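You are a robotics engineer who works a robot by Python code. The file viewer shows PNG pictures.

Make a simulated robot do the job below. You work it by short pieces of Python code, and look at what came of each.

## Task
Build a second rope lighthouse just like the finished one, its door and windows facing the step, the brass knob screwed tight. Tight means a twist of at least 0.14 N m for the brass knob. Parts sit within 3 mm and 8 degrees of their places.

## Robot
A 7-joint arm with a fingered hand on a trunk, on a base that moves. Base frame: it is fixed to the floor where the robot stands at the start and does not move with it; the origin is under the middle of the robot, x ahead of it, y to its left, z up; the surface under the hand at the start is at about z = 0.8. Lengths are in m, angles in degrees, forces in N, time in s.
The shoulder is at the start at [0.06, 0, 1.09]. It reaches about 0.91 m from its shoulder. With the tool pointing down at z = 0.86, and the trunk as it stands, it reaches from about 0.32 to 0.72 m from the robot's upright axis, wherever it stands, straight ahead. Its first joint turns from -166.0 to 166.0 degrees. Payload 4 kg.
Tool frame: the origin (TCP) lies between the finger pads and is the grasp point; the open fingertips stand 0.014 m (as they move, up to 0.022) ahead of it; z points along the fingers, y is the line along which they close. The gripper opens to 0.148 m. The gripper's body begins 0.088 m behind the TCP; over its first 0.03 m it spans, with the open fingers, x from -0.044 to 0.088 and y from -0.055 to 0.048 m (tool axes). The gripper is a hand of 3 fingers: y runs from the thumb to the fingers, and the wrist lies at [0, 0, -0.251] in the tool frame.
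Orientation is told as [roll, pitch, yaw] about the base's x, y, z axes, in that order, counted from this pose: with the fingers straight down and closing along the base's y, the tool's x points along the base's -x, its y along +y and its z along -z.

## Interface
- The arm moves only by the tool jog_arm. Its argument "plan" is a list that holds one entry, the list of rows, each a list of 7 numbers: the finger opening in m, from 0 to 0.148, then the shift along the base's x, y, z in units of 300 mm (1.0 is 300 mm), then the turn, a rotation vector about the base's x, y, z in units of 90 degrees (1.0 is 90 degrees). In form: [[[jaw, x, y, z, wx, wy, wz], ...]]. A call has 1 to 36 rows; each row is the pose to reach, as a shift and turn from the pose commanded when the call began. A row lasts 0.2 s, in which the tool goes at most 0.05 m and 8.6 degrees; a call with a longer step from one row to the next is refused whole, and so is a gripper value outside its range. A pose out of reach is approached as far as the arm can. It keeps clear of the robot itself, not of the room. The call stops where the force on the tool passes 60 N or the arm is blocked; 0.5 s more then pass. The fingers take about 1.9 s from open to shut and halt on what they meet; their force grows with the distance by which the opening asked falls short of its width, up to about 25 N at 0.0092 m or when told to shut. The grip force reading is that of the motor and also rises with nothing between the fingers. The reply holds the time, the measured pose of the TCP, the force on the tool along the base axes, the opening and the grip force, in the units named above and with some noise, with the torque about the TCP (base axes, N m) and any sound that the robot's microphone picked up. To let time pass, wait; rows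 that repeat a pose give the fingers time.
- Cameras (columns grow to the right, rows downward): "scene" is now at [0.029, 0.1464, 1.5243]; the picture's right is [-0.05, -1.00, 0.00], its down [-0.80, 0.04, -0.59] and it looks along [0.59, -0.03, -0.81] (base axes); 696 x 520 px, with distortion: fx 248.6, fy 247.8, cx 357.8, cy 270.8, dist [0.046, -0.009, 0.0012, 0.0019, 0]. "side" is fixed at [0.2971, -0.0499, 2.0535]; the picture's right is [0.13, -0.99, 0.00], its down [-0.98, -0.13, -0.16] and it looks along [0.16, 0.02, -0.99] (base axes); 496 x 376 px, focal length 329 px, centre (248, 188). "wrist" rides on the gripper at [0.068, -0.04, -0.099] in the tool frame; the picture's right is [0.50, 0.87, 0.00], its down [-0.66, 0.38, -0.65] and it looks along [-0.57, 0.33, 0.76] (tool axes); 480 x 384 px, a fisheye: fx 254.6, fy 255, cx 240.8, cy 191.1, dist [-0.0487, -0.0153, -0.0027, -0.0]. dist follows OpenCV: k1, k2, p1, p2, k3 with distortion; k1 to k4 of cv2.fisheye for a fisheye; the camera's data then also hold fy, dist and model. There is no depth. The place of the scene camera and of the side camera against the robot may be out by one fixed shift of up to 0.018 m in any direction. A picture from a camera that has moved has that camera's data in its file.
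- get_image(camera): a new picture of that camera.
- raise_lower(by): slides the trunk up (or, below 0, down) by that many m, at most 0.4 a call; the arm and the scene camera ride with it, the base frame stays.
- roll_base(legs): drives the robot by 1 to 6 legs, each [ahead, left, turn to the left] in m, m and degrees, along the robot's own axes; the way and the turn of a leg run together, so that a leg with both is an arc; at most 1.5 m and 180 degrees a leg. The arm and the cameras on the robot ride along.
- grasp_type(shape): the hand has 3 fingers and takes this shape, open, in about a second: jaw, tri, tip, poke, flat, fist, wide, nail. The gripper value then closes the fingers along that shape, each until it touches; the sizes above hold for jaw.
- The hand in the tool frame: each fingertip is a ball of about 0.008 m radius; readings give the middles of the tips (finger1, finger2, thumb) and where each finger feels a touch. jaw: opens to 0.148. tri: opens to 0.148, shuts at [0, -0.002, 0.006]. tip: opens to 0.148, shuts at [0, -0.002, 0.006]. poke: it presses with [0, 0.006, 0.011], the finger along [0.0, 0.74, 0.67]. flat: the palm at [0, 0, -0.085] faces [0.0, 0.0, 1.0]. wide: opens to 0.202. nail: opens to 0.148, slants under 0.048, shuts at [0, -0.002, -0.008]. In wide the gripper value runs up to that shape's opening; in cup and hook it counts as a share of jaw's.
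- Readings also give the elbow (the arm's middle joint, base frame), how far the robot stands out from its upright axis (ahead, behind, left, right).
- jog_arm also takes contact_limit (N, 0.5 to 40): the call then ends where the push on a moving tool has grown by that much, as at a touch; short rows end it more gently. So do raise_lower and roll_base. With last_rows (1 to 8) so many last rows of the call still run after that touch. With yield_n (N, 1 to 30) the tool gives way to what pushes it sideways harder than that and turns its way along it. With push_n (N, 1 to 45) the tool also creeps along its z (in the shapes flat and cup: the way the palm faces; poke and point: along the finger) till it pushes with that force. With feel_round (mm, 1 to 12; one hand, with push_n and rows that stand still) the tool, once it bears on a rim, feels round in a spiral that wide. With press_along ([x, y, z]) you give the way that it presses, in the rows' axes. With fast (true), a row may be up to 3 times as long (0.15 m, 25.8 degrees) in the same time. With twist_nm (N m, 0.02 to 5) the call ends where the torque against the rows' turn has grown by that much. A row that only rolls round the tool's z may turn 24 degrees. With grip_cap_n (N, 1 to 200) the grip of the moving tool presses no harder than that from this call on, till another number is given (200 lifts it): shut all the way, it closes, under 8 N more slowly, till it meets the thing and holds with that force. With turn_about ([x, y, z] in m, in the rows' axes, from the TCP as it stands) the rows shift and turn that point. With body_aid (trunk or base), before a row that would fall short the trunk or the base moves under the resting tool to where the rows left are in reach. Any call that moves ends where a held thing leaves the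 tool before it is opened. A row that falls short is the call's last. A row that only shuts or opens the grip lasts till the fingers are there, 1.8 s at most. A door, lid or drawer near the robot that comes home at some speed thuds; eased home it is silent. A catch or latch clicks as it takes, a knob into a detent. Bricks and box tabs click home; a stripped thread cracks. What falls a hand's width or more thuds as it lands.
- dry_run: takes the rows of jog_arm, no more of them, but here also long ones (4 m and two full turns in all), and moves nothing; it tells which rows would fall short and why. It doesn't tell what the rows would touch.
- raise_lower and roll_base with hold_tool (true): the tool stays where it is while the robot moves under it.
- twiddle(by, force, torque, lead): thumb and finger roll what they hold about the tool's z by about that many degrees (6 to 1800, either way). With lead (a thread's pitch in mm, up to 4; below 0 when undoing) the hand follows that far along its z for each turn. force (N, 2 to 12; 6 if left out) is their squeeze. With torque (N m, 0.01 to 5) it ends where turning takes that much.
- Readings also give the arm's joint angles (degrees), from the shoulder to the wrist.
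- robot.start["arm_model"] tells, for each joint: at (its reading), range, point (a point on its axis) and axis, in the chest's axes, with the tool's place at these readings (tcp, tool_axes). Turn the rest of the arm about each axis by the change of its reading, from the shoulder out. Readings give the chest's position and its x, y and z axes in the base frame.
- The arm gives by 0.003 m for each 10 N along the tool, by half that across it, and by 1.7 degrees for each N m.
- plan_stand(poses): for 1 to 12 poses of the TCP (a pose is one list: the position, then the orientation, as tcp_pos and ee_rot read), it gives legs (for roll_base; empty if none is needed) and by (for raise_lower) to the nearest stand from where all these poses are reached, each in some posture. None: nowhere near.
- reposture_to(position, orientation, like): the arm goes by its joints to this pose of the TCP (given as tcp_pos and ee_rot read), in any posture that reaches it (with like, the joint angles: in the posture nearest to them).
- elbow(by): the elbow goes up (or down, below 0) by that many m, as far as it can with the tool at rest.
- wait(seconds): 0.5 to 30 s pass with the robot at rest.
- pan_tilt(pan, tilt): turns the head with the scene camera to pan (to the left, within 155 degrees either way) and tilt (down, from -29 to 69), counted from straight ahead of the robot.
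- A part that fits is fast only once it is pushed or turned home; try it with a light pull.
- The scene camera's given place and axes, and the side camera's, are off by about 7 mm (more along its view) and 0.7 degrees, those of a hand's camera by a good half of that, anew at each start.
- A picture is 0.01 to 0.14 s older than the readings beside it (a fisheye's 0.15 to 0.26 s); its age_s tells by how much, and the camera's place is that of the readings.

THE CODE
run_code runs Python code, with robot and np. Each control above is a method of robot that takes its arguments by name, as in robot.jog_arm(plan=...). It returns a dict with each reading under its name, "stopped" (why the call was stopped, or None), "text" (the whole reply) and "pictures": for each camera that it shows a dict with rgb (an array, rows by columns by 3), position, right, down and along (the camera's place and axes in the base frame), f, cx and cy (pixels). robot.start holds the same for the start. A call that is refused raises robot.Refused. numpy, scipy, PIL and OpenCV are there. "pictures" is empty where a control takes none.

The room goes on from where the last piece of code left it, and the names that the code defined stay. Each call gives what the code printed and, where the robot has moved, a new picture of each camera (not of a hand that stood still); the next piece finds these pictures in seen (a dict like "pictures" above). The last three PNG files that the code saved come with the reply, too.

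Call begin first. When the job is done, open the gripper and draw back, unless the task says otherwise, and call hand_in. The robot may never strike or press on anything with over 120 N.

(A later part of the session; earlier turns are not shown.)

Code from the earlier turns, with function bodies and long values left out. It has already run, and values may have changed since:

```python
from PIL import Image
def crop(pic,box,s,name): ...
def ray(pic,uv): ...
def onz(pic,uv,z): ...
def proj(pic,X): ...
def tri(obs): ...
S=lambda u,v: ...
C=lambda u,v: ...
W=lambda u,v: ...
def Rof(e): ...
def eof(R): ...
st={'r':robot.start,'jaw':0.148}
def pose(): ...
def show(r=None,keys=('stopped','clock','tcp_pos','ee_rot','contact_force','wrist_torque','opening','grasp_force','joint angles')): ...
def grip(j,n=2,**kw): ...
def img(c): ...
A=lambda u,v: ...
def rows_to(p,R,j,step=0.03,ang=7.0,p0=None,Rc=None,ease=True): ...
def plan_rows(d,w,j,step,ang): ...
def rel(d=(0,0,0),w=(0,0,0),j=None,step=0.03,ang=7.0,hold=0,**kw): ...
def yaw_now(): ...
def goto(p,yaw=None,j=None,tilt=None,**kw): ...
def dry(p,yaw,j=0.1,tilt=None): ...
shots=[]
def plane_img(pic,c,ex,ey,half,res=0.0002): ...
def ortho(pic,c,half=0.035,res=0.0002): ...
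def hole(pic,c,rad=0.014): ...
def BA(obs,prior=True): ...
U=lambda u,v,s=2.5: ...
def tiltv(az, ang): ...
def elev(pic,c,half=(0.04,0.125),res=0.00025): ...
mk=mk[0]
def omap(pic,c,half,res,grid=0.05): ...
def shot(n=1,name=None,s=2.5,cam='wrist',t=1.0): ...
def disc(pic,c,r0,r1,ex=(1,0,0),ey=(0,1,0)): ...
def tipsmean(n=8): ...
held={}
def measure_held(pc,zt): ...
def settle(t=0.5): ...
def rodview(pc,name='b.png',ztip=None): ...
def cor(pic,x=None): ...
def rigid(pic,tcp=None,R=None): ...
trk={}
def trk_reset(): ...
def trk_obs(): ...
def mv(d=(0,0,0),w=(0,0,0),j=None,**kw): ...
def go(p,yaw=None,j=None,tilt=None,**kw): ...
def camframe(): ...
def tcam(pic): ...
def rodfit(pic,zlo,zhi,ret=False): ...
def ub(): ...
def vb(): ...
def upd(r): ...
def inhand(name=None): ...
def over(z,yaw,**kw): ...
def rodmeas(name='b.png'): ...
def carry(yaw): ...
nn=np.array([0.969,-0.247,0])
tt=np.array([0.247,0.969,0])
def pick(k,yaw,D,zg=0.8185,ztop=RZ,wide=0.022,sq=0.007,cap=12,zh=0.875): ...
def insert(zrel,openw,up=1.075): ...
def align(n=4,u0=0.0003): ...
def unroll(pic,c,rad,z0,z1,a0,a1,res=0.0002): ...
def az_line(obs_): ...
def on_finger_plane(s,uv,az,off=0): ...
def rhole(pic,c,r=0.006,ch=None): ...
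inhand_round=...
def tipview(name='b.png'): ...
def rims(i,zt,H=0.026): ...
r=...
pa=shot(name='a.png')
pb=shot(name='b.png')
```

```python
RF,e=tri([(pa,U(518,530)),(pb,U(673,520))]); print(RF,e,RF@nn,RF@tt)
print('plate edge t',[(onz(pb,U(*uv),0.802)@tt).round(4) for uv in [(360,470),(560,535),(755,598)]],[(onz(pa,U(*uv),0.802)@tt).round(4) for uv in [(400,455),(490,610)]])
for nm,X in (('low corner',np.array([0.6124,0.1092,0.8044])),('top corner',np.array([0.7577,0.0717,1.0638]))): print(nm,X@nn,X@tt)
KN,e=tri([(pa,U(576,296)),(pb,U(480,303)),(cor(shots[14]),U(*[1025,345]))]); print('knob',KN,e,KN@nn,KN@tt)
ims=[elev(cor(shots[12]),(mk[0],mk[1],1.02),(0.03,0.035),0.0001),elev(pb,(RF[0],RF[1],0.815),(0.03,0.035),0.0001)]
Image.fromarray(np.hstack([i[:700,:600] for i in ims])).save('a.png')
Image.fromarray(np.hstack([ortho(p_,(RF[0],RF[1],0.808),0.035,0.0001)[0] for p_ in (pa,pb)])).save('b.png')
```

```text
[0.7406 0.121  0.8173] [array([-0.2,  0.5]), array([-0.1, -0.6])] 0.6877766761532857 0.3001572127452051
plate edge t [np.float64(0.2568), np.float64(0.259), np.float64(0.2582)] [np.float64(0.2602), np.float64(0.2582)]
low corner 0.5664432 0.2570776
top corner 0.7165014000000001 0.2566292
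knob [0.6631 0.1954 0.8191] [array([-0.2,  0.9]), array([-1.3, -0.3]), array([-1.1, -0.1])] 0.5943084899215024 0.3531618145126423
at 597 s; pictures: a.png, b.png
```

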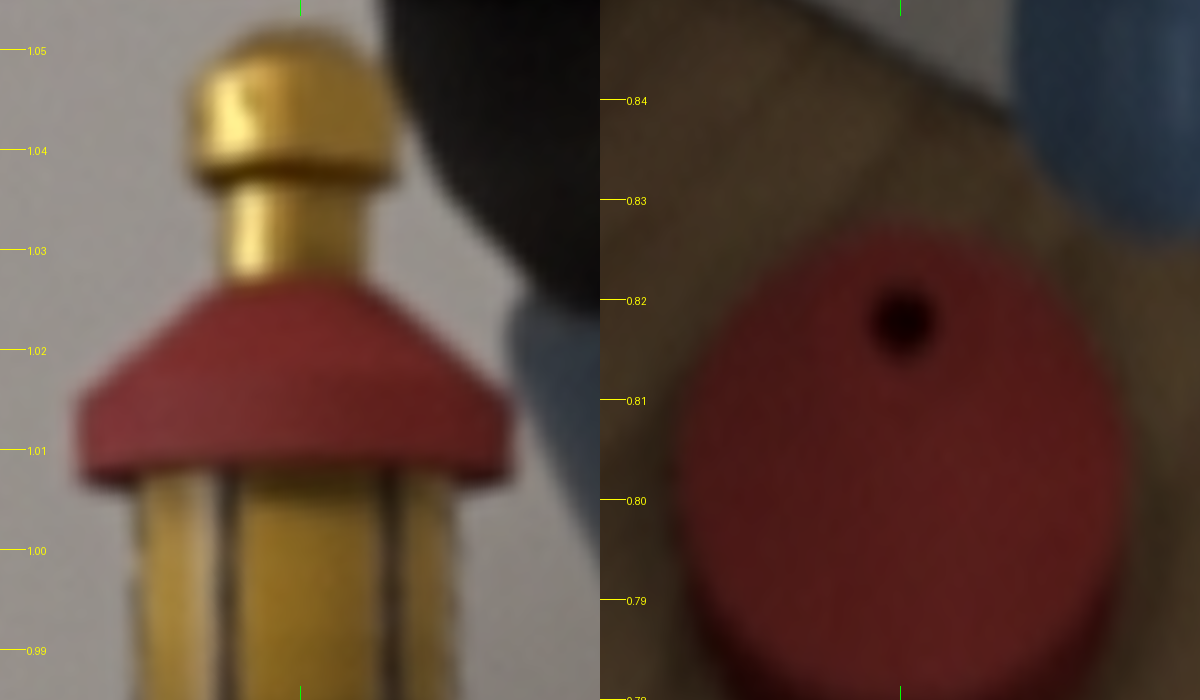

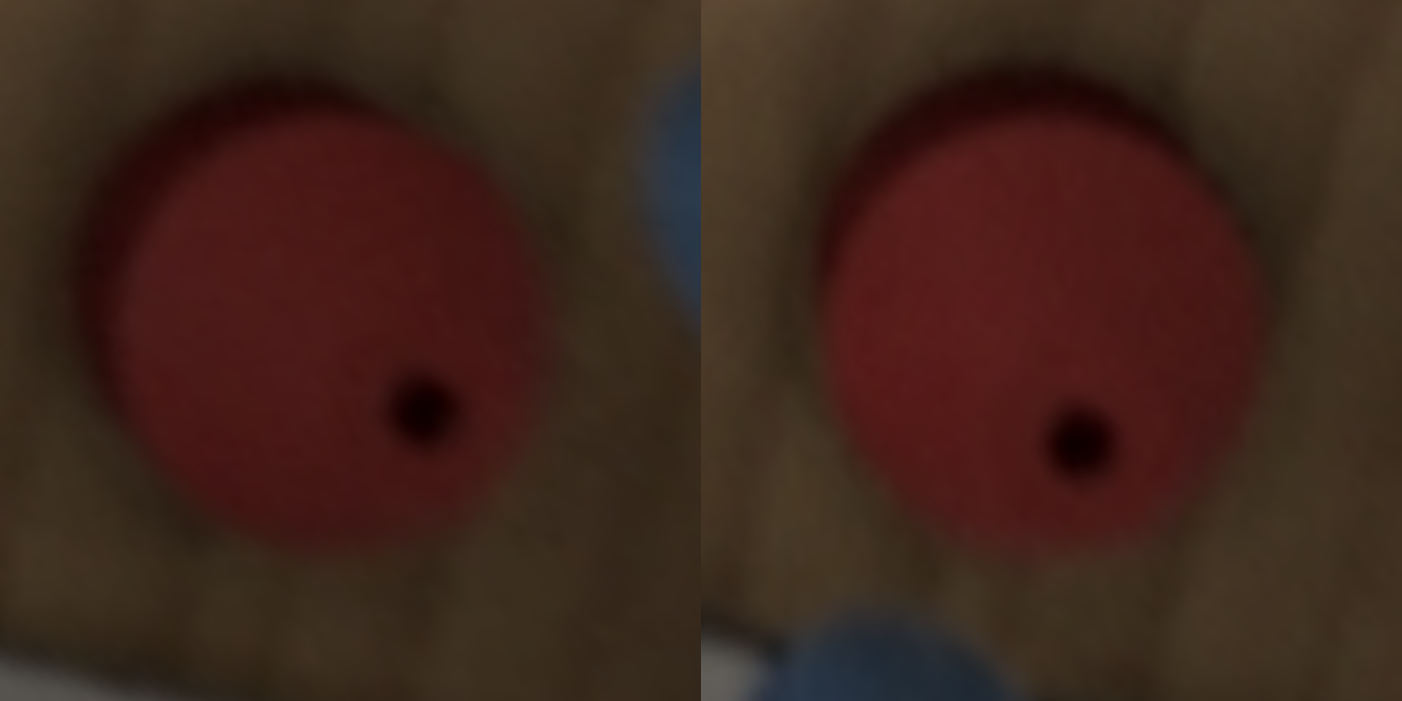

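```python
RF=np.array([0.7393,0.1228,0.82]); e66=np.array([np.cos(np.radians(66)),np.sin(np.radians(66)),0])
H=RF+0.016*e66
go((0.72,0.19,0.86),-84,j=0.066); show()
r=go((H[0],H[1],0.85),-84,step=0.004,contact_limit=2.0); show(r)
if not r['stopped']:
    pc=shot(name='a.png'); print(rhole(pc,RF,ch=0))
    r=go((H[0],H[1],0.8155),-84,step=0.003,contact_limit=2.0); show(r)
    pc=shot(name='b.png'); print(rhole(pc,RF,ch=0))
```

```text
stopped=None; clock=598.3; tcp_pos=[0.7189, 0.1892, 0.8599]; ee_rot=[-0.2, -0.2, -84.0]; contact_force=[0.0, 0.1, 1.0]; wrist_torque=[-0.02, 0.01, 0.02]; opening=0.0657; grasp_force=0.1; joint angles=[-3.1, 54.7, -1.4, 68.5, 1.1, 56.9, -4.6]
stopped=None; clock=601.9; tcp_pos=[0.7461, 0.1383, 0.8494]; ee_rot=[-0.2, -0.2, -84.1]; contact_force=[0.1, 0.6, 0.5]; wrist_torque=[0.0, 0.0, 0.02]; opening=0.0657; grasp_force=0.0; joint angles=[2.0, 60.8, -1.3, 58.1, 1.0, 61.2, -9.4]
shot 112 [0.7461 0.1382 0.8494] [ -0.2  -0.2 -84.1]
(array([0.7393, 0.123 , 0.82  ]), np.float64(0.00675992361351406))
stopped=None; clock=606.2; tcp_pos=[0.7478, 0.1374, 0.814]; ee_rot=[-0.2, -0.2, -84.1]; contact_force=[0.5, -0.3, -0.1]; wrist_torque=[0.04, 0.02, 0.01]; opening=0.0657; grasp_force=0.1; joint angles=[2.1, 64.3, -1.2, 57.6, 1.0, 58.2, -9.4]
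shot 113 [0.7479 0.1374 0.8141] [ -0.2  -0.2 -84.1]
(array([0.7401, 0.1233, 0.82  ]), np.float64(0.006680347748655564))
at 607 s; pictures: scene, wrist, side, a.png, b.png
```

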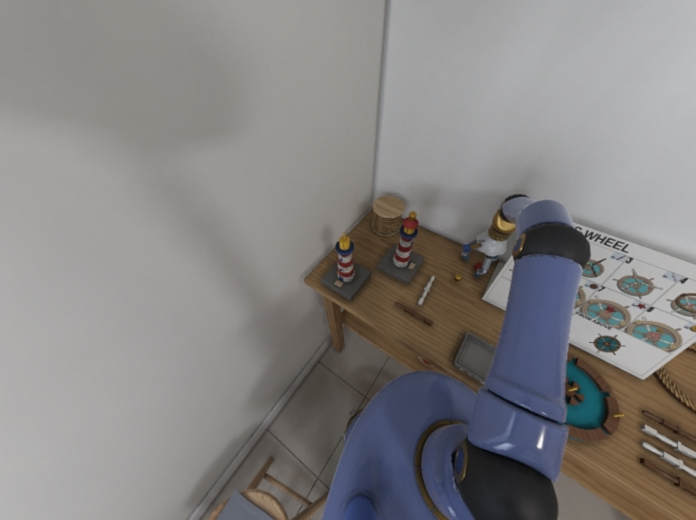

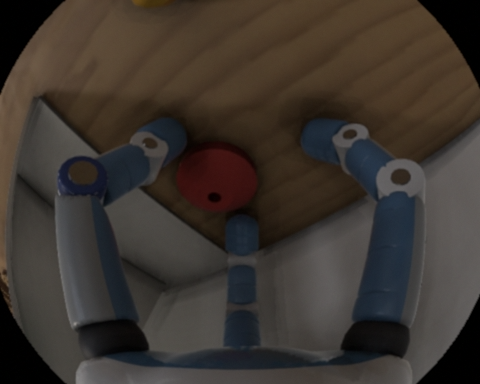

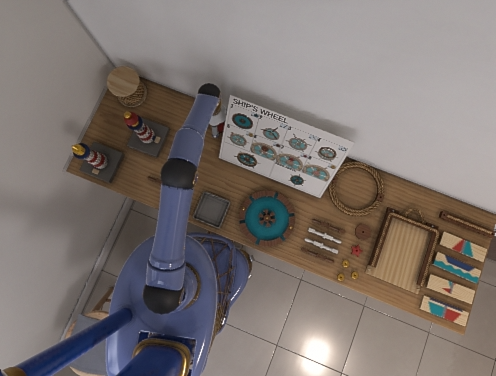

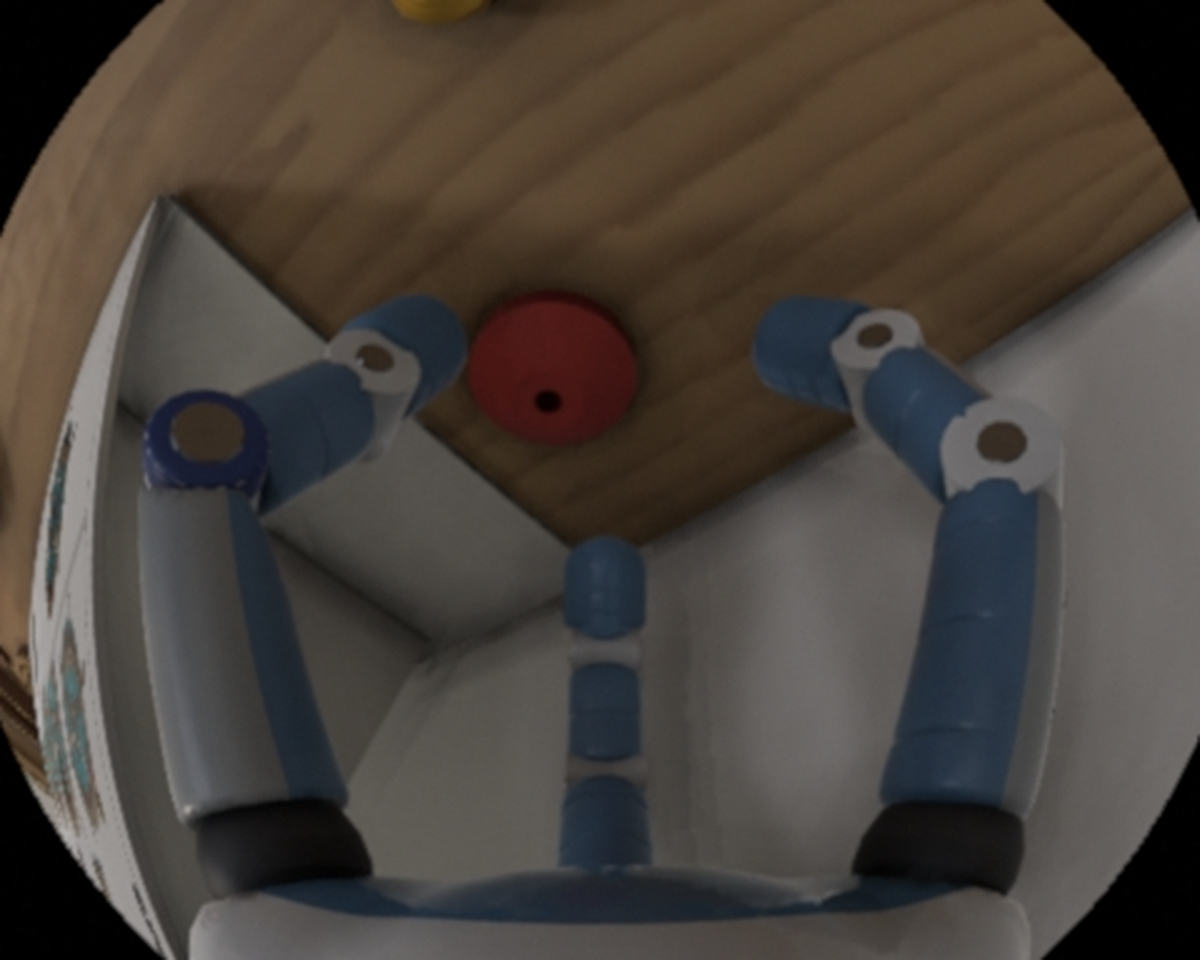

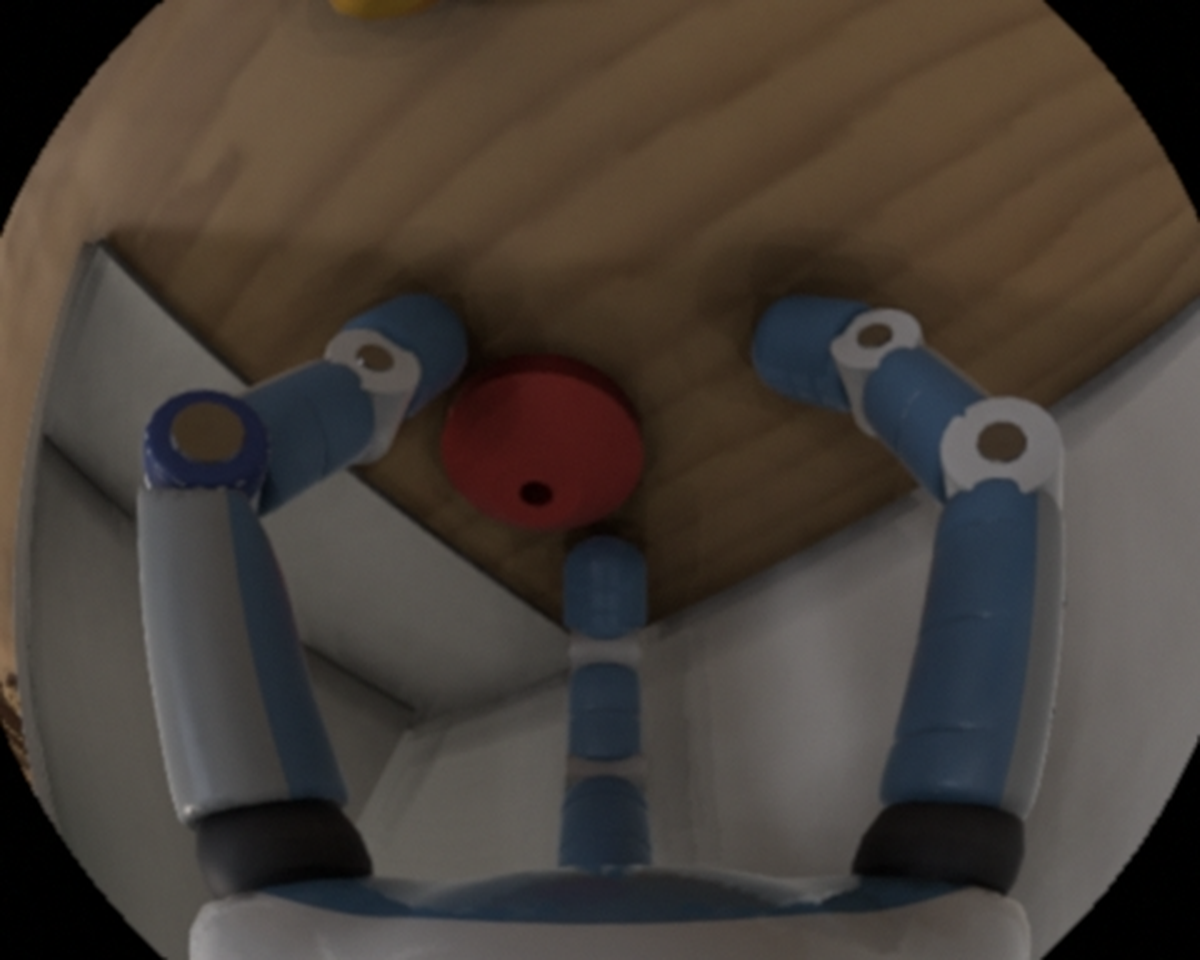

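```python
r=grip(0.046,6,grip_cap_n=2); show(r); print(r['fingertips'],r.get('touch')); pc=shot(name='a.png'); 
r=mv(0.062*tt-0.016*nn,step=0.003,contact_limit=3); show(r)
pc=shot(name='b.png')
grip(0.064,4); mv((0,0,0.035),step=0.008); pc=shot(name='c.png')
```

```text
stopped=None; clock=609.2; tcp_pos=[0.7479, 0.1374, 0.8141]; ee_rot=[-0.2, -0.2, -84.1]; contact_force=[0.1, -0.5, -0.3]; wrist_torque=[0.0, 0.03, 0.02]; opening=0.0466; grasp_force=2.4; joint angles=[2.1, 64.3, -1.2, 57.7, 1.0, 58.1, -9.4]
[[0.0254, 0.0158, 0.0049], [-0.0267, 0.0163, 0.0053], [0.0001, -0.0299, 0.0062]] [None, [-0.0228, 0.0112, 0.0069], [-0.0043, -0.025, 0.0073]]
shot 114 [0.7479 0.1374 0.8141] [ -0.2  -0.2 -84.1]
stopped=None; clock=615.5; tcp_pos=[0.7464, 0.2022, 0.816]; ee_rot=[-0.2, -0.2, -84.1]; contact_force=[-0.2, 0.4, 0.1]; wrist_torque=[-0.01, 0.01, -0.02]; opening=0.0463; grasp_force=1.2; joint angles=[-3.9, 64.1, -1.3, 57.9, 1.1, 58.1, -3.5]
shot 115 [0.7464 0.2022 0.816 ] [ -0.2  -0.2 -84.1]
shot 116 [0.746  0.2007 0.8506] [ -0.2  -0.2 -84.1]
at 621 s; pictures: scene, wrist, side, a.png, b.png, c.png
```

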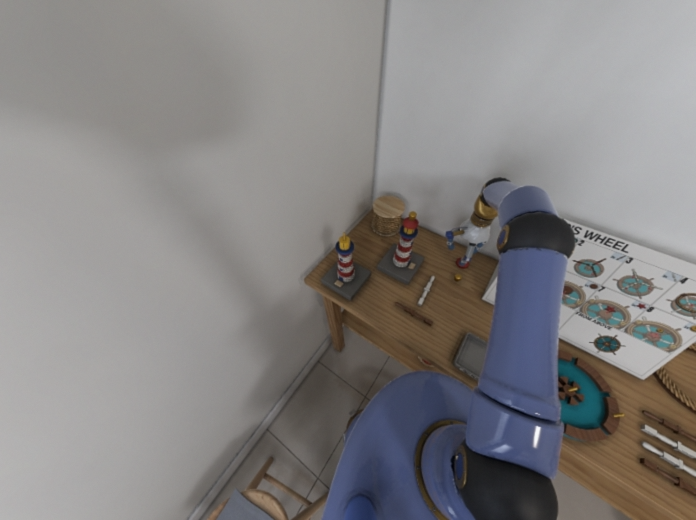

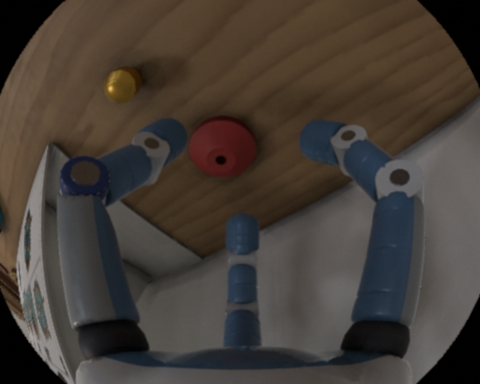

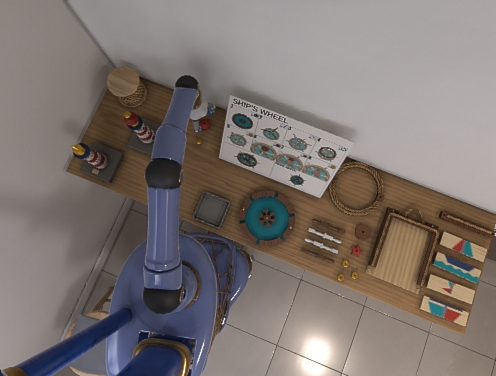

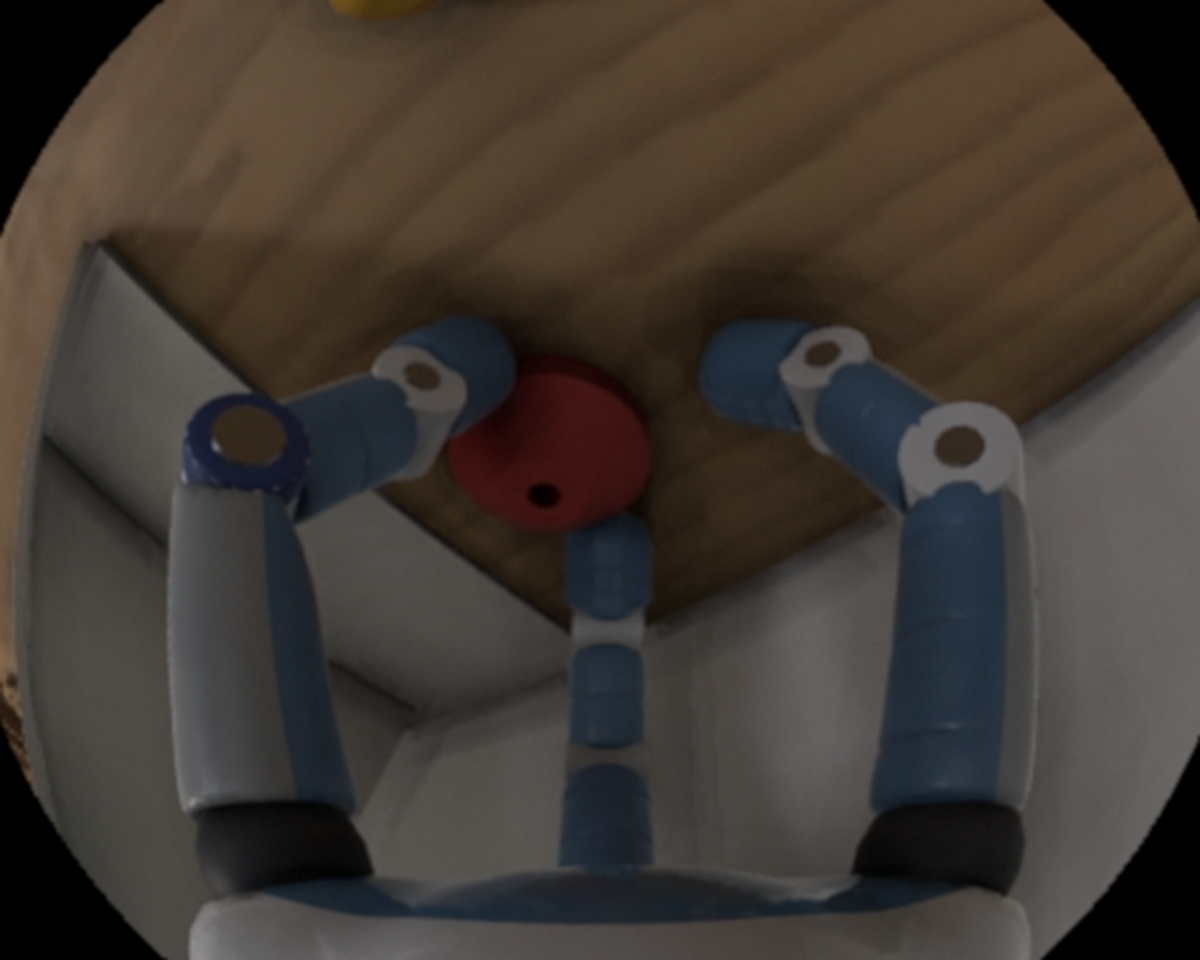

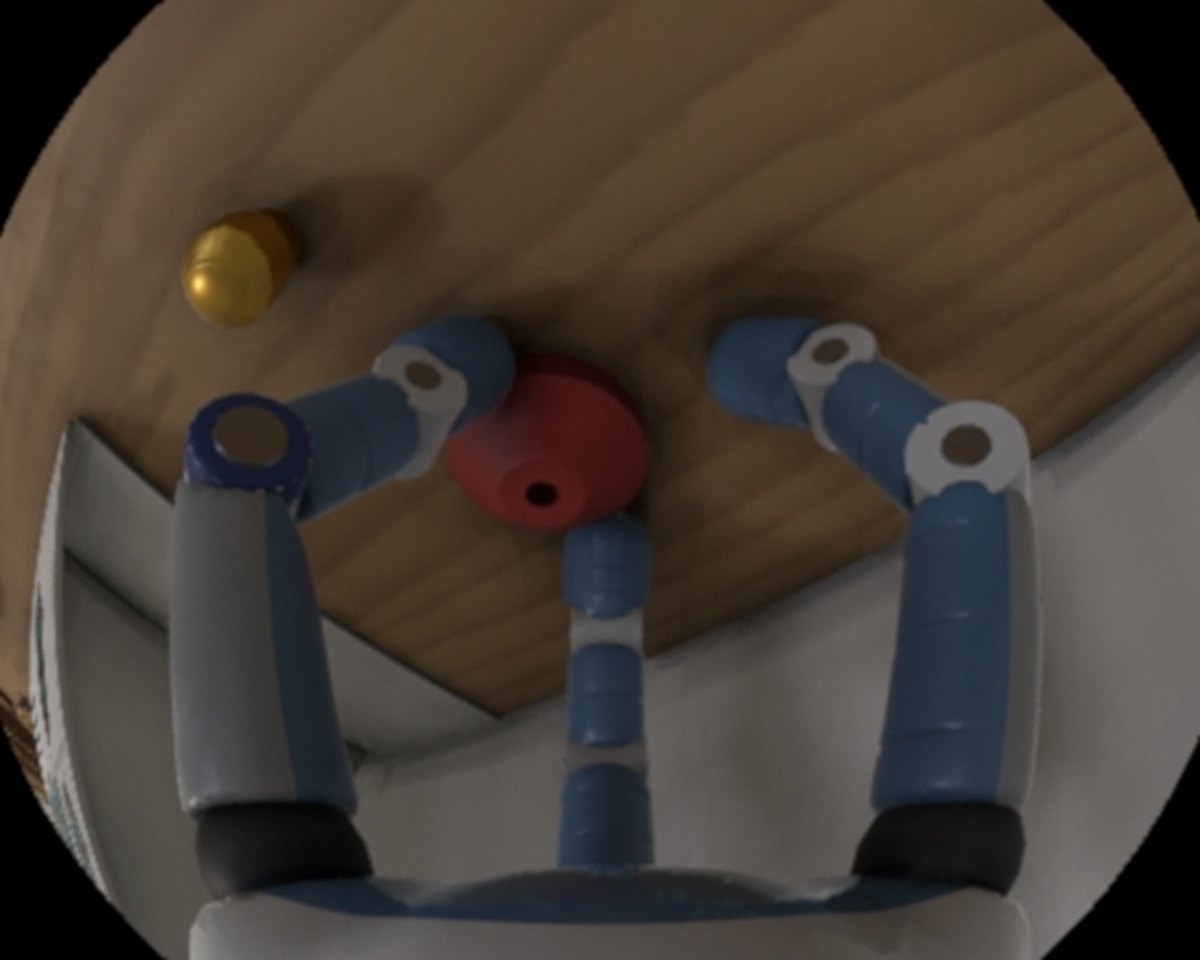

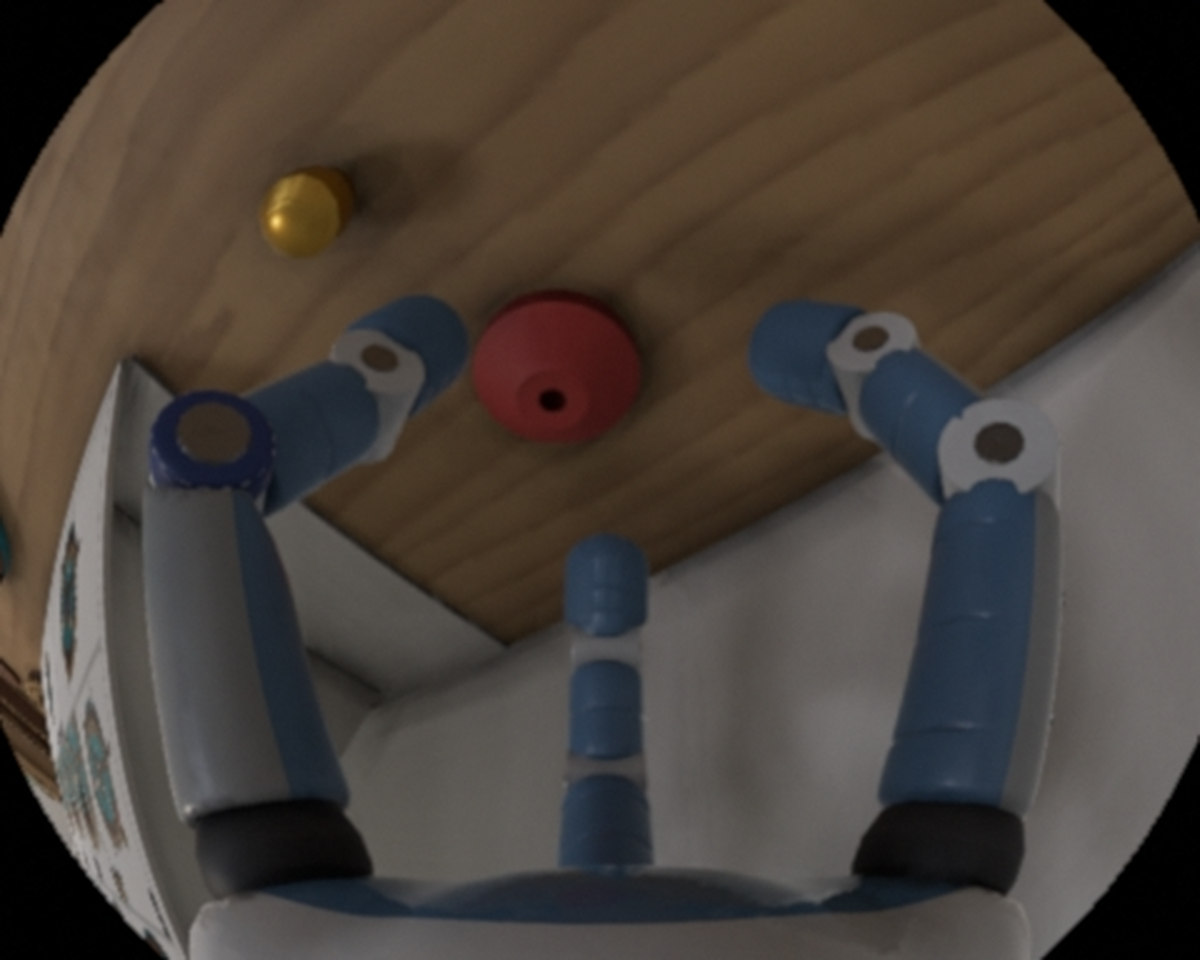

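```python
RF2,dd=rhole(pc,np.array([0.7395,0.187,0.82]),ch=0); print(RF2,dd,RF2@nn,RF2@tt)
go((RF2[0],RF2[1],0.85),-55,j=0.057,step=0.006,ang=4); pc=shot(); RF2,dd=rhole(rigid(shots[-1],trk['p'],trk['R']),RF2,ch=0); print(RF2)
r=go((RF2[0],RF2[1],0.819),-55,step=0.005,contact_limit=2.5); show(r)
r=mv((0,0,-0.009),step=0.0007,contact_limit=2.5); show(r)
pc=shot(); print(rhole(pc,RF2,ch=0)[0]-pc['tcp'])
r=grip(0.051,5,push_n=4); show(r)
r=grip(0.034,6,push_n=4,grip_cap_n=8); show(r); print(r['fingertips'],r.get('touch'))
settle(); trk_reset(); held['zt']=-(0.8203-0.8143); inhand_round('a.png',ch=0)
r=mv((0,0,0.012),step=0.002); show(r); print(r['fingertips'],r.get('touch')); inhand_round(ch=0)
settle(8); inhand_round(ch=0)
for i in range(2):
    mv((0,0,0.012),step=0.012); mv((0,0,-0.012),step=0.012); mv((-0.01,0,0),step=0.01); mv((0.01,0,0),step=0.01)
inhand_round('b.png',ch=0); show(); print(st['r'].get('touch'),tipsmean(4))
```

```text
[0.7401 0.1862 0.82  ] 0.006706977942075946 0.6712036511180283 0.36327648717803523
shot 117 [0.7409 0.1863 0.8511] [  0.4  -0.2 -54.8]
[0.7393 0.1868 0.82  ]
stopped=None; clock=626.6; tcp_pos=[0.739, 0.1875, 0.8197]; ee_rot=[0.3, -0.1, -55.0]; contact_force=[0.9, 0.7, -0.8]; wrist_torque=[0.0, -0.03, 0.0]; opening=0.0575; grasp_force=0.0; joint angles=[0.5, 62.0, 4.7, 61.8, -5.0, 56.0, -30.9]
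STOPPED: stopped in row 10: the force on the tool changed by as much as was asked; the commanded pose now lies on the row's line, as far along as the tool got
stopped=stopped in row 10: the force on the tool changed by as much as was asked; the commanded pose now lies on the row's line, as far along as the tool got; clock=629.2; tcp_pos=[0.7388, 0.1862, 0.815]; ee_rot=[0.4, -0.3, -54.8]; contact_force=[0.7, -0.4, 2.0]; wrist_torque=[0.04, -0.03, -0.03]; opening=0.0582; grasp_force=0.1; joint angles=[0.5, 62.4, 4.7, 61.8, -5.0, 55.6, -30.9]
shot 118 [0.7388 0.1862 0.8152] [  0.4  -0.2 -54.8]
[0.0002 0.0009 0.0048]
stopped=None; clock=632.6; tcp_pos=[0.7388, 0.1864, 0.8153]; ee_rot=[0.3, -0.2, -54.9]; contact_force=[1.1, 0.1, 4.3]; wrist_torque=[-0.01, 0.02, -0.03]; opening=0.0504; grasp_force=0.1; joint angles=[0.5, 62.5, 4.7, 61.7, -5.0, 55.6, -30.9]
stopped=None; clock=633.9; tcp_pos=[0.7386, 0.1863, 0.8151]; ee_rot=[0.3, -0.3, -54.9]; contact_force=[0.0, 0.5, 2.9]; wrist_torque=[-0.05, 0.06, -0.01]; opening=0.0392; grasp_force=7.4; joint angles=[0.4, 62.4, 4.6, 61.9, -5.1, 55.5, -30.9]
[[0.0227, 0.0131, 0.0045], [-0.023, 0.0132, 0.0061], [-0.0004, -0.0256, 0.0053]] [[0.0181, 0.0125, 0.0063], [-0.0176, 0.01, 0.0081], [-0.0011, -0.0224, 0.0085]]
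shot 119 [0.7386 0.1863 0.8151] [  0.3  -0.3 -54.9]
in hand: u,v (mm) -0.69 1.2 dia 6.67
stopped=None; clock=636.9; tcp_pos=[0.7383, 0.1867, 0.825]; ee_rot=[0.3, -0.2, -54.9]; contact_force=[-0.1, -0.8, -0.3]; wrist_torque=[-0.05, -0.02, 0.0]; opening=0.0396; grasp_force=8.0; joint angles=[0.5, 61.3, 4.7, 62.1, -5.0, 56.4, -30.9]
[[0.0227, 0.0131, 0.0045], [-0.0225, 0.0134, 0.0043], [-0.0004, -0.0256, 0.0053]] [[0.0176, 0.0115, 0.0054], [-0.0186, 0.0097, 0.007], [-0.0017, -0.0206, 0.0071]]
shot 120 [0.7385 0.1867 0.825 ] [  0.3  -0.2 -54.9]
in hand: u,v (mm) -0.64 0.97 dia 6.7
shot 121 [0.7385 0.1867 0.825 ] [  0.3  -0.1 -54.9]
in hand: u,v (mm) -0.54 1.37 dia 6.69
STOPPED: stopped in row 1: the held thing left the tool; the commanded pose is now the measured one
shot 122 [0.7377 0.1862 0.8262] [  0.2   0.  -55. ]
in hand: u,v (mm) 5.77 0.83 dia 9.12
stopped=None; clock=652.7; tcp_pos=[0.7377, 0.1862, 0.8262]; ee_rot=[0.2, 0.0, -55.0]; contact_force=[0.6, 0.3, 0.0]; wrist_torque=[0.03, 0.03, 0.02]; opening=0.0336; grasp_force=0.1; joint angles=[0.6, 61.3, 4.8, 62.0, -5.0, 56.6, -30.9]
None (array([[ 0.0219,  0.0137,  0.0055],
       [-0.022 ,  0.0128,  0.0058],
       [-0.0005, -0.025 ,  0.0062]]), array([0.0002, 0.0004]), np.float64(0.025429975700395145))
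at 655 s; pictures: scene, wrist, side, a.png, b.png
```

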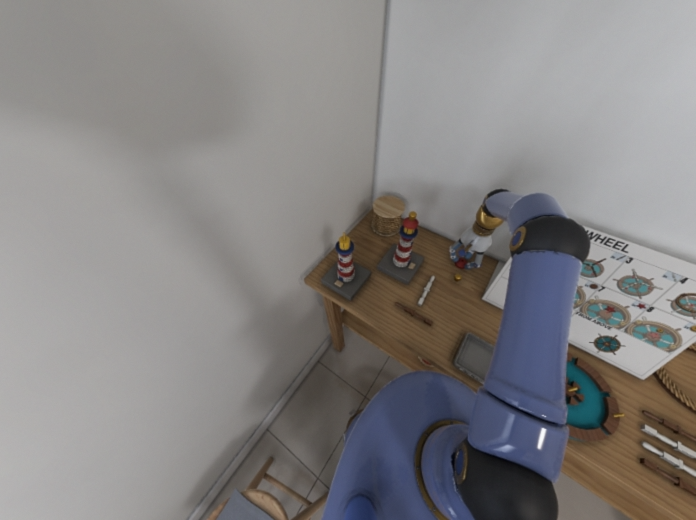

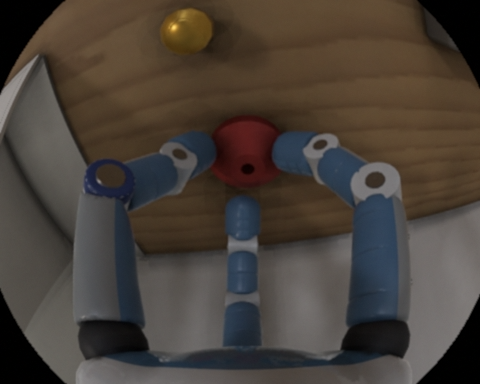

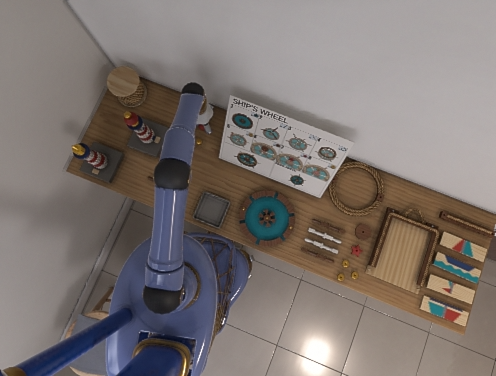

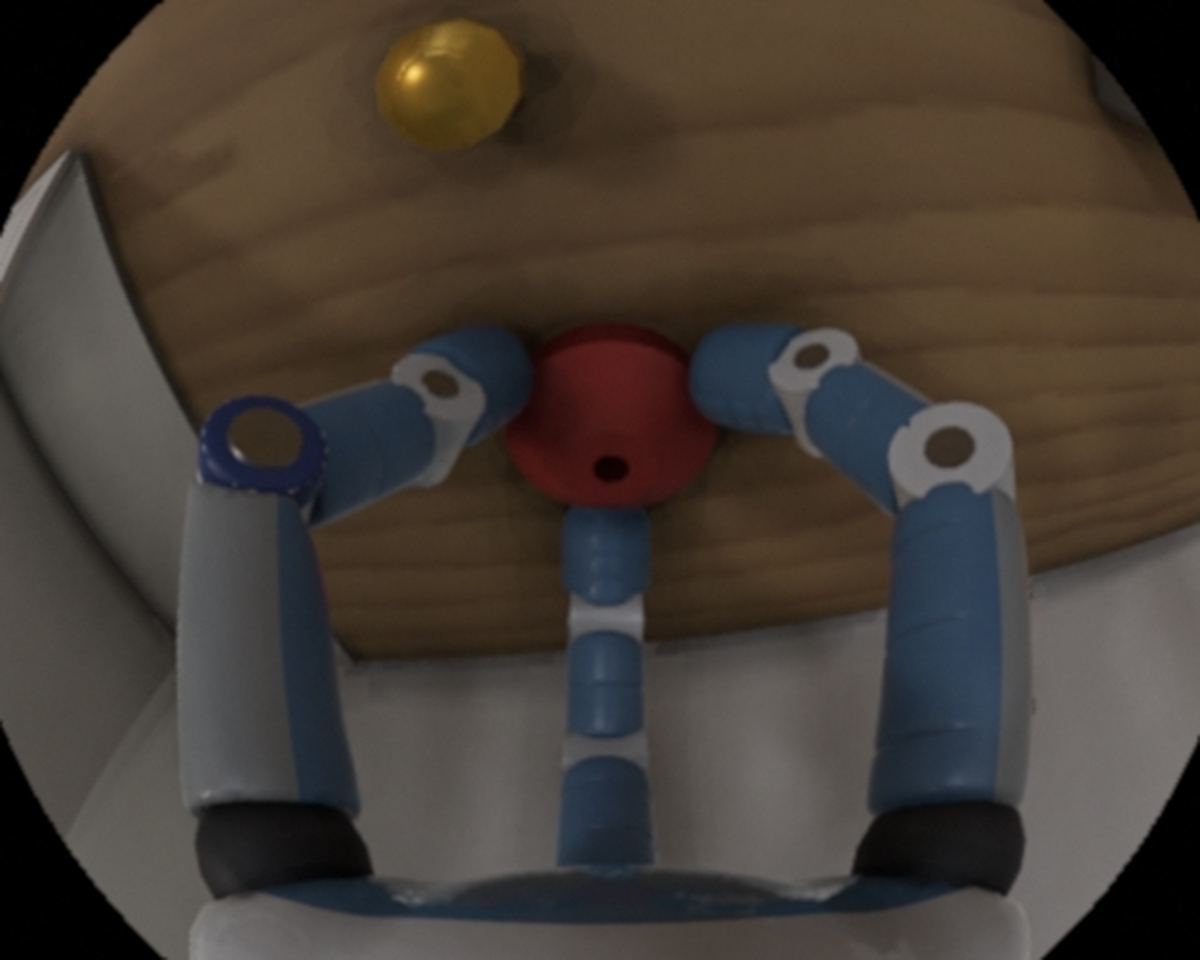

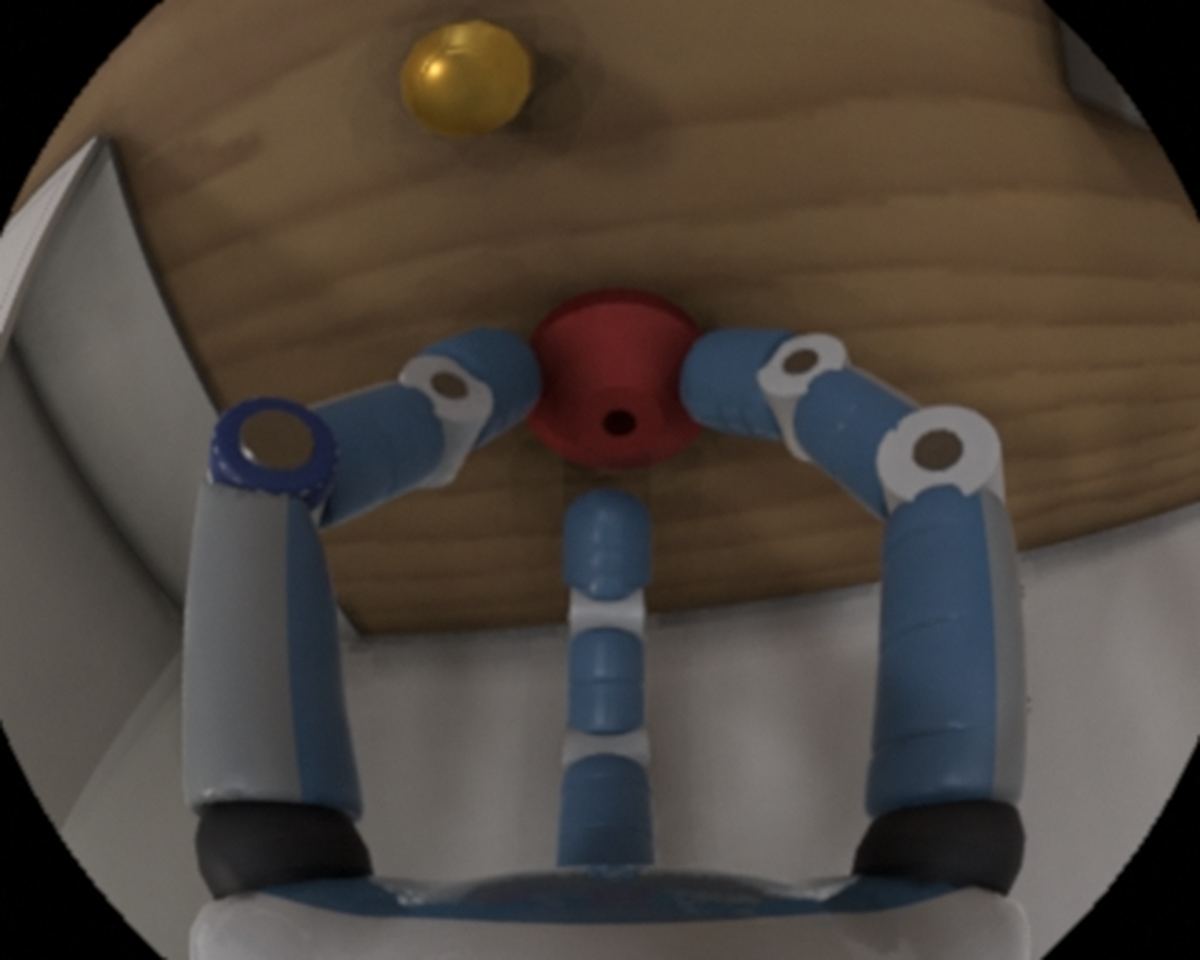

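```python
mv((0,0,0.03),step=0.008)
go((0.73,0.19,0.87),-55)
r=upd(robot.grasp_type(shape='nail')); st['jaw']=0.139; show(r)
r=grip(0.048,5); print(r['opening'],tipsmean(4))
pc=shot(name='a.png'); RF2,dd=rhole(rigid(shots[-1],trk['p'],trk['R']),np.array([0.739,0.189,0.8203]),ch=0); print(RF2,dd)
sc=img('scene'); u,v=proj(sc,trk['p'])[0]; crop(sc,(int(u-40),int(v-45),int(u+40),int(v+35)),10,'b.png')
```

```text
stopped=None; clock=657.8; tcp_pos=[0.7303, 0.1914, 0.8707]; ee_rot=[-0.2, -0.2, -55.0]; contact_force=[1.3, 0.2, -0.2]; wrist_torque=[-0.02, -0.02, -0.03]; opening=0.1387; grasp_force=0.0; joint angles=[0.3, 55.8, 4.9, 64.5, -4.9, 60.0, -30.4]
0.0487 (array([[ 0.0281,  0.0163, -0.0076],
       [-0.0269,  0.0156, -0.0079],
       [-0.0005, -0.0318, -0.0079]]), array([ 0.0008, -0.    ]), np.float64(0.031804491925266215))
shot 123 [0.7304 0.1914 0.8707] [ -0.2  -0.2 -55. ]
[0.7364 0.1899 0.8203] 0.006836711467308521
at 664 s; pictures: scene, wrist, side, a.png, b.png
```

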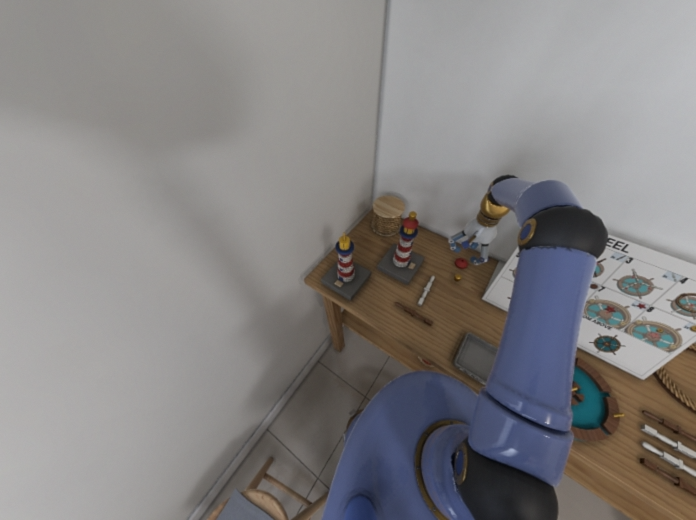

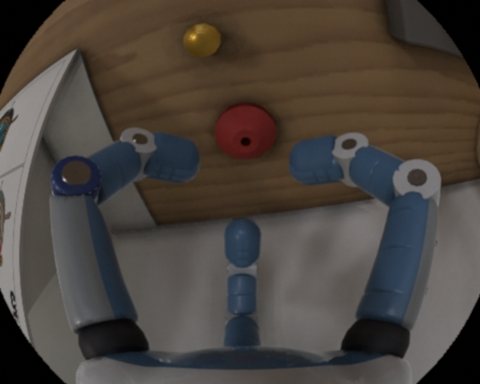

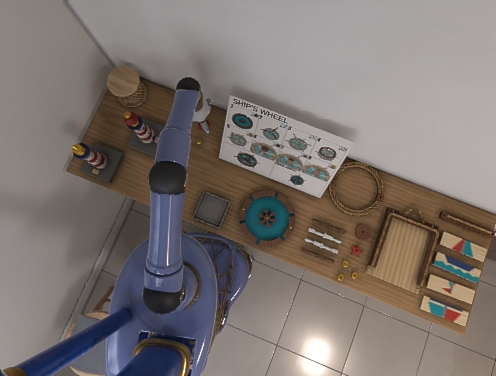

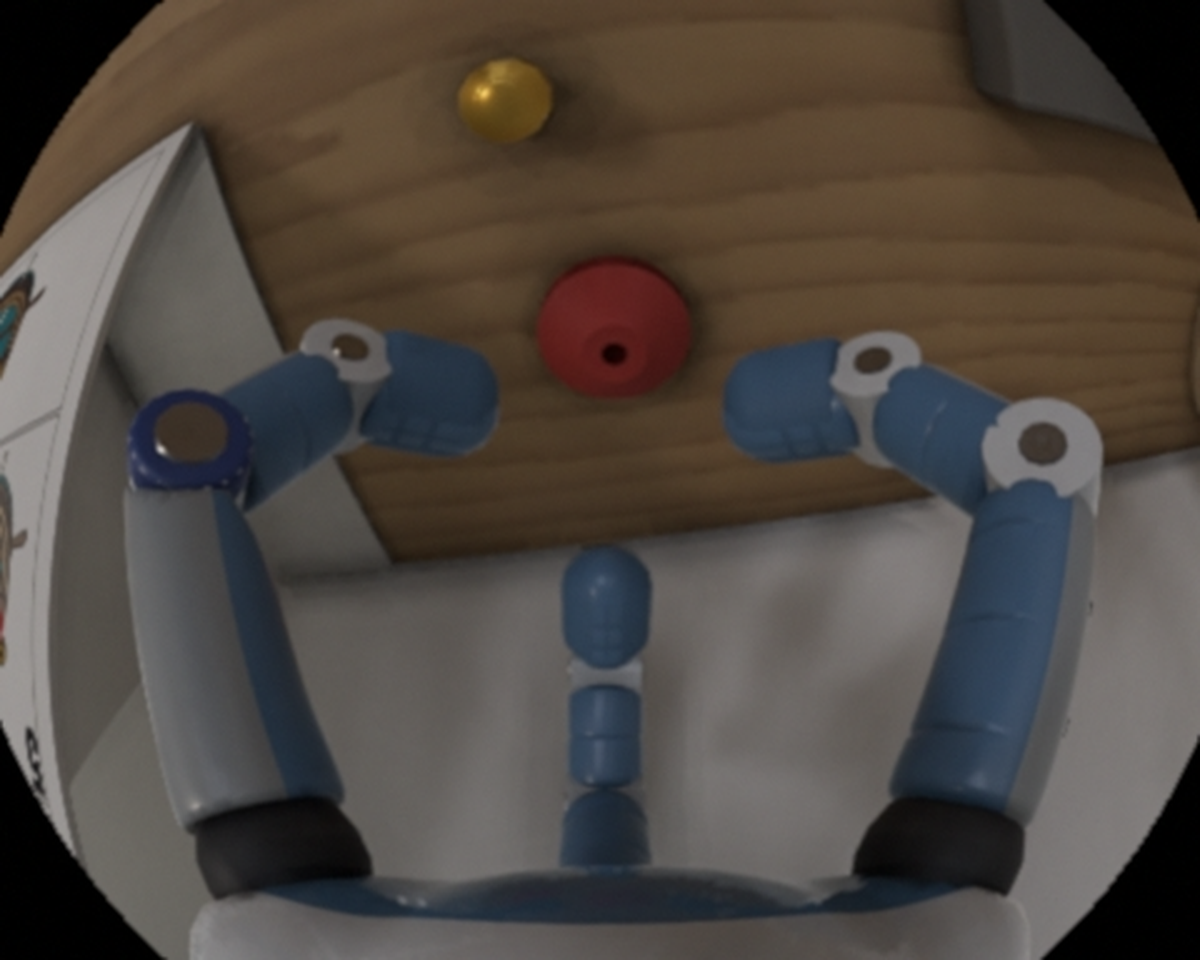

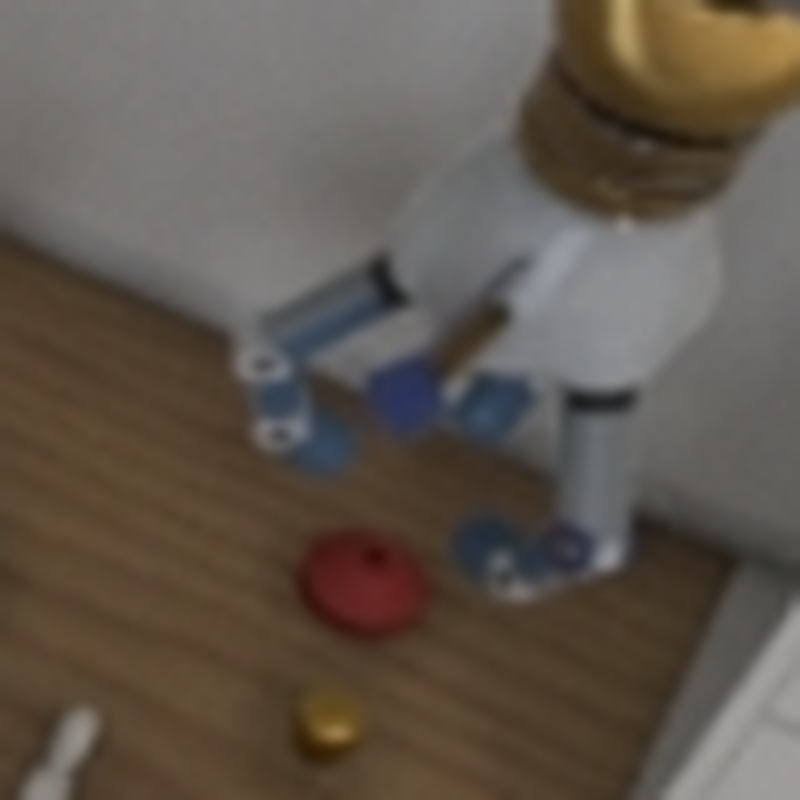

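```python
go((RF2[0],RF2[1],0.83),-55,step=0.008); pc=shot(); 
for k in range(2):
    c,dd=rhole(rigid(shots[-1],trk['p'],trk['R']),RF2,ch=0); 
    e=c-trk['p']-0.0007*vb()-0.0*ub(); e[2]=0; print(c,e*1000)
    mv(e+np.array([0,0,-0.007]),step=0.003,hold=1); pc=shot()
c,dd=rhole(rigid(shots[-1],trk['p'],trk['R']),RF2,ch=0); print((c-trk['p'])@ub()*1000,(c-trk['p'])@vb()*1000)
r=mv((0,0,0.797-trk['p'][2]),step=0.0007,contact_limit=2.0); show(r)
pc=shot(name='a.png'); print(st['r']['text'])
```

```text
shot 124 [0.737  0.1905 0.8305] [ -0.2  -0.2 -55. ]
[0.7362 0.1906 0.8203] [-0.5267 -0.0305  0.    ]
shot 125 [0.7366 0.1906 0.8227] [ -0.2  -0.2 -55. ]
[0.7362 0.1906 0.8203] [-0.1788 -0.1073  0.    ]
shot 126 [0.737  0.1905 0.8165] [ -0.2  -0.2 -55. ]
0.23752426026120946 0.8503510117248455
STOPPED: stopped in row 27: the force on the tool changed by as much as was asked; the commanded pose now lies on the row's line, as far along as the tool got
stopped=stopped in row 27: the force on the tool changed by as much as was asked; the commanded pose now lies on the row's line, as far along as the tool got; clock=676.5; tcp_pos=[0.7363, 0.1901, 0.8001]; ee_rot=[-0.3, -0.2, -55.0]; contact_force=[0.3, -0.3, 1.9]; wrist_torque=[-0.02, 0.05, 0.02]; opening=0.0483; grasp_force=0.0; joint angles=[0.1, 64.0, 4.6, 61.4, -5.3, 54.8, -30.4]
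shot 127 [0.7362 0.19   0.8001] [ -0.3  -0.2 -55. ]
clock: 678.0
tcp_pos: [0.7362, 0.19, 0.8001]
ee_rot: [-0.3, -0.2, -55.0]
contact_force: [0.5, -0.2, 2.1]
mean force: [0.54, 0.39, 1.72]
wrist_torque: [-0.02, 0.03, -0.02]
opening: 0.0483
grasp_force: 0.1
shape: nail
fingertips: [[0.0284, 0.0157, -0.0089], [-0.0269, 0.0156, -0.0079], [-0.0005, -0.0318, -0.0079]]
touch: [-, -, [0.0017, -0.0266, -0.0007]]
joint angles: [0.1, 64.0, 4.6, 61.4, -5.3, 54.9, -30.4]
elbow: [0.4537, 0.1706, 1.2085]
trunk travel left (down, up): [-0.528, 0.062]
robot x, y, heading: [0.0755, 0.1701, -0.1]
stands out: [0.739, 0.331, 0.342, 0.302]
chest position: [0.0754, 0.1695, 1.0932]
chest axes: [[1.0, -0.0048, -0.0001], [0.0048, 1.0, -0.0001], [0.0001, 0.0001, 1.0]]
head pan, tilt: [19.9, 55.0]
at 678 s; pictures: scene, wrist, side, a.png
```

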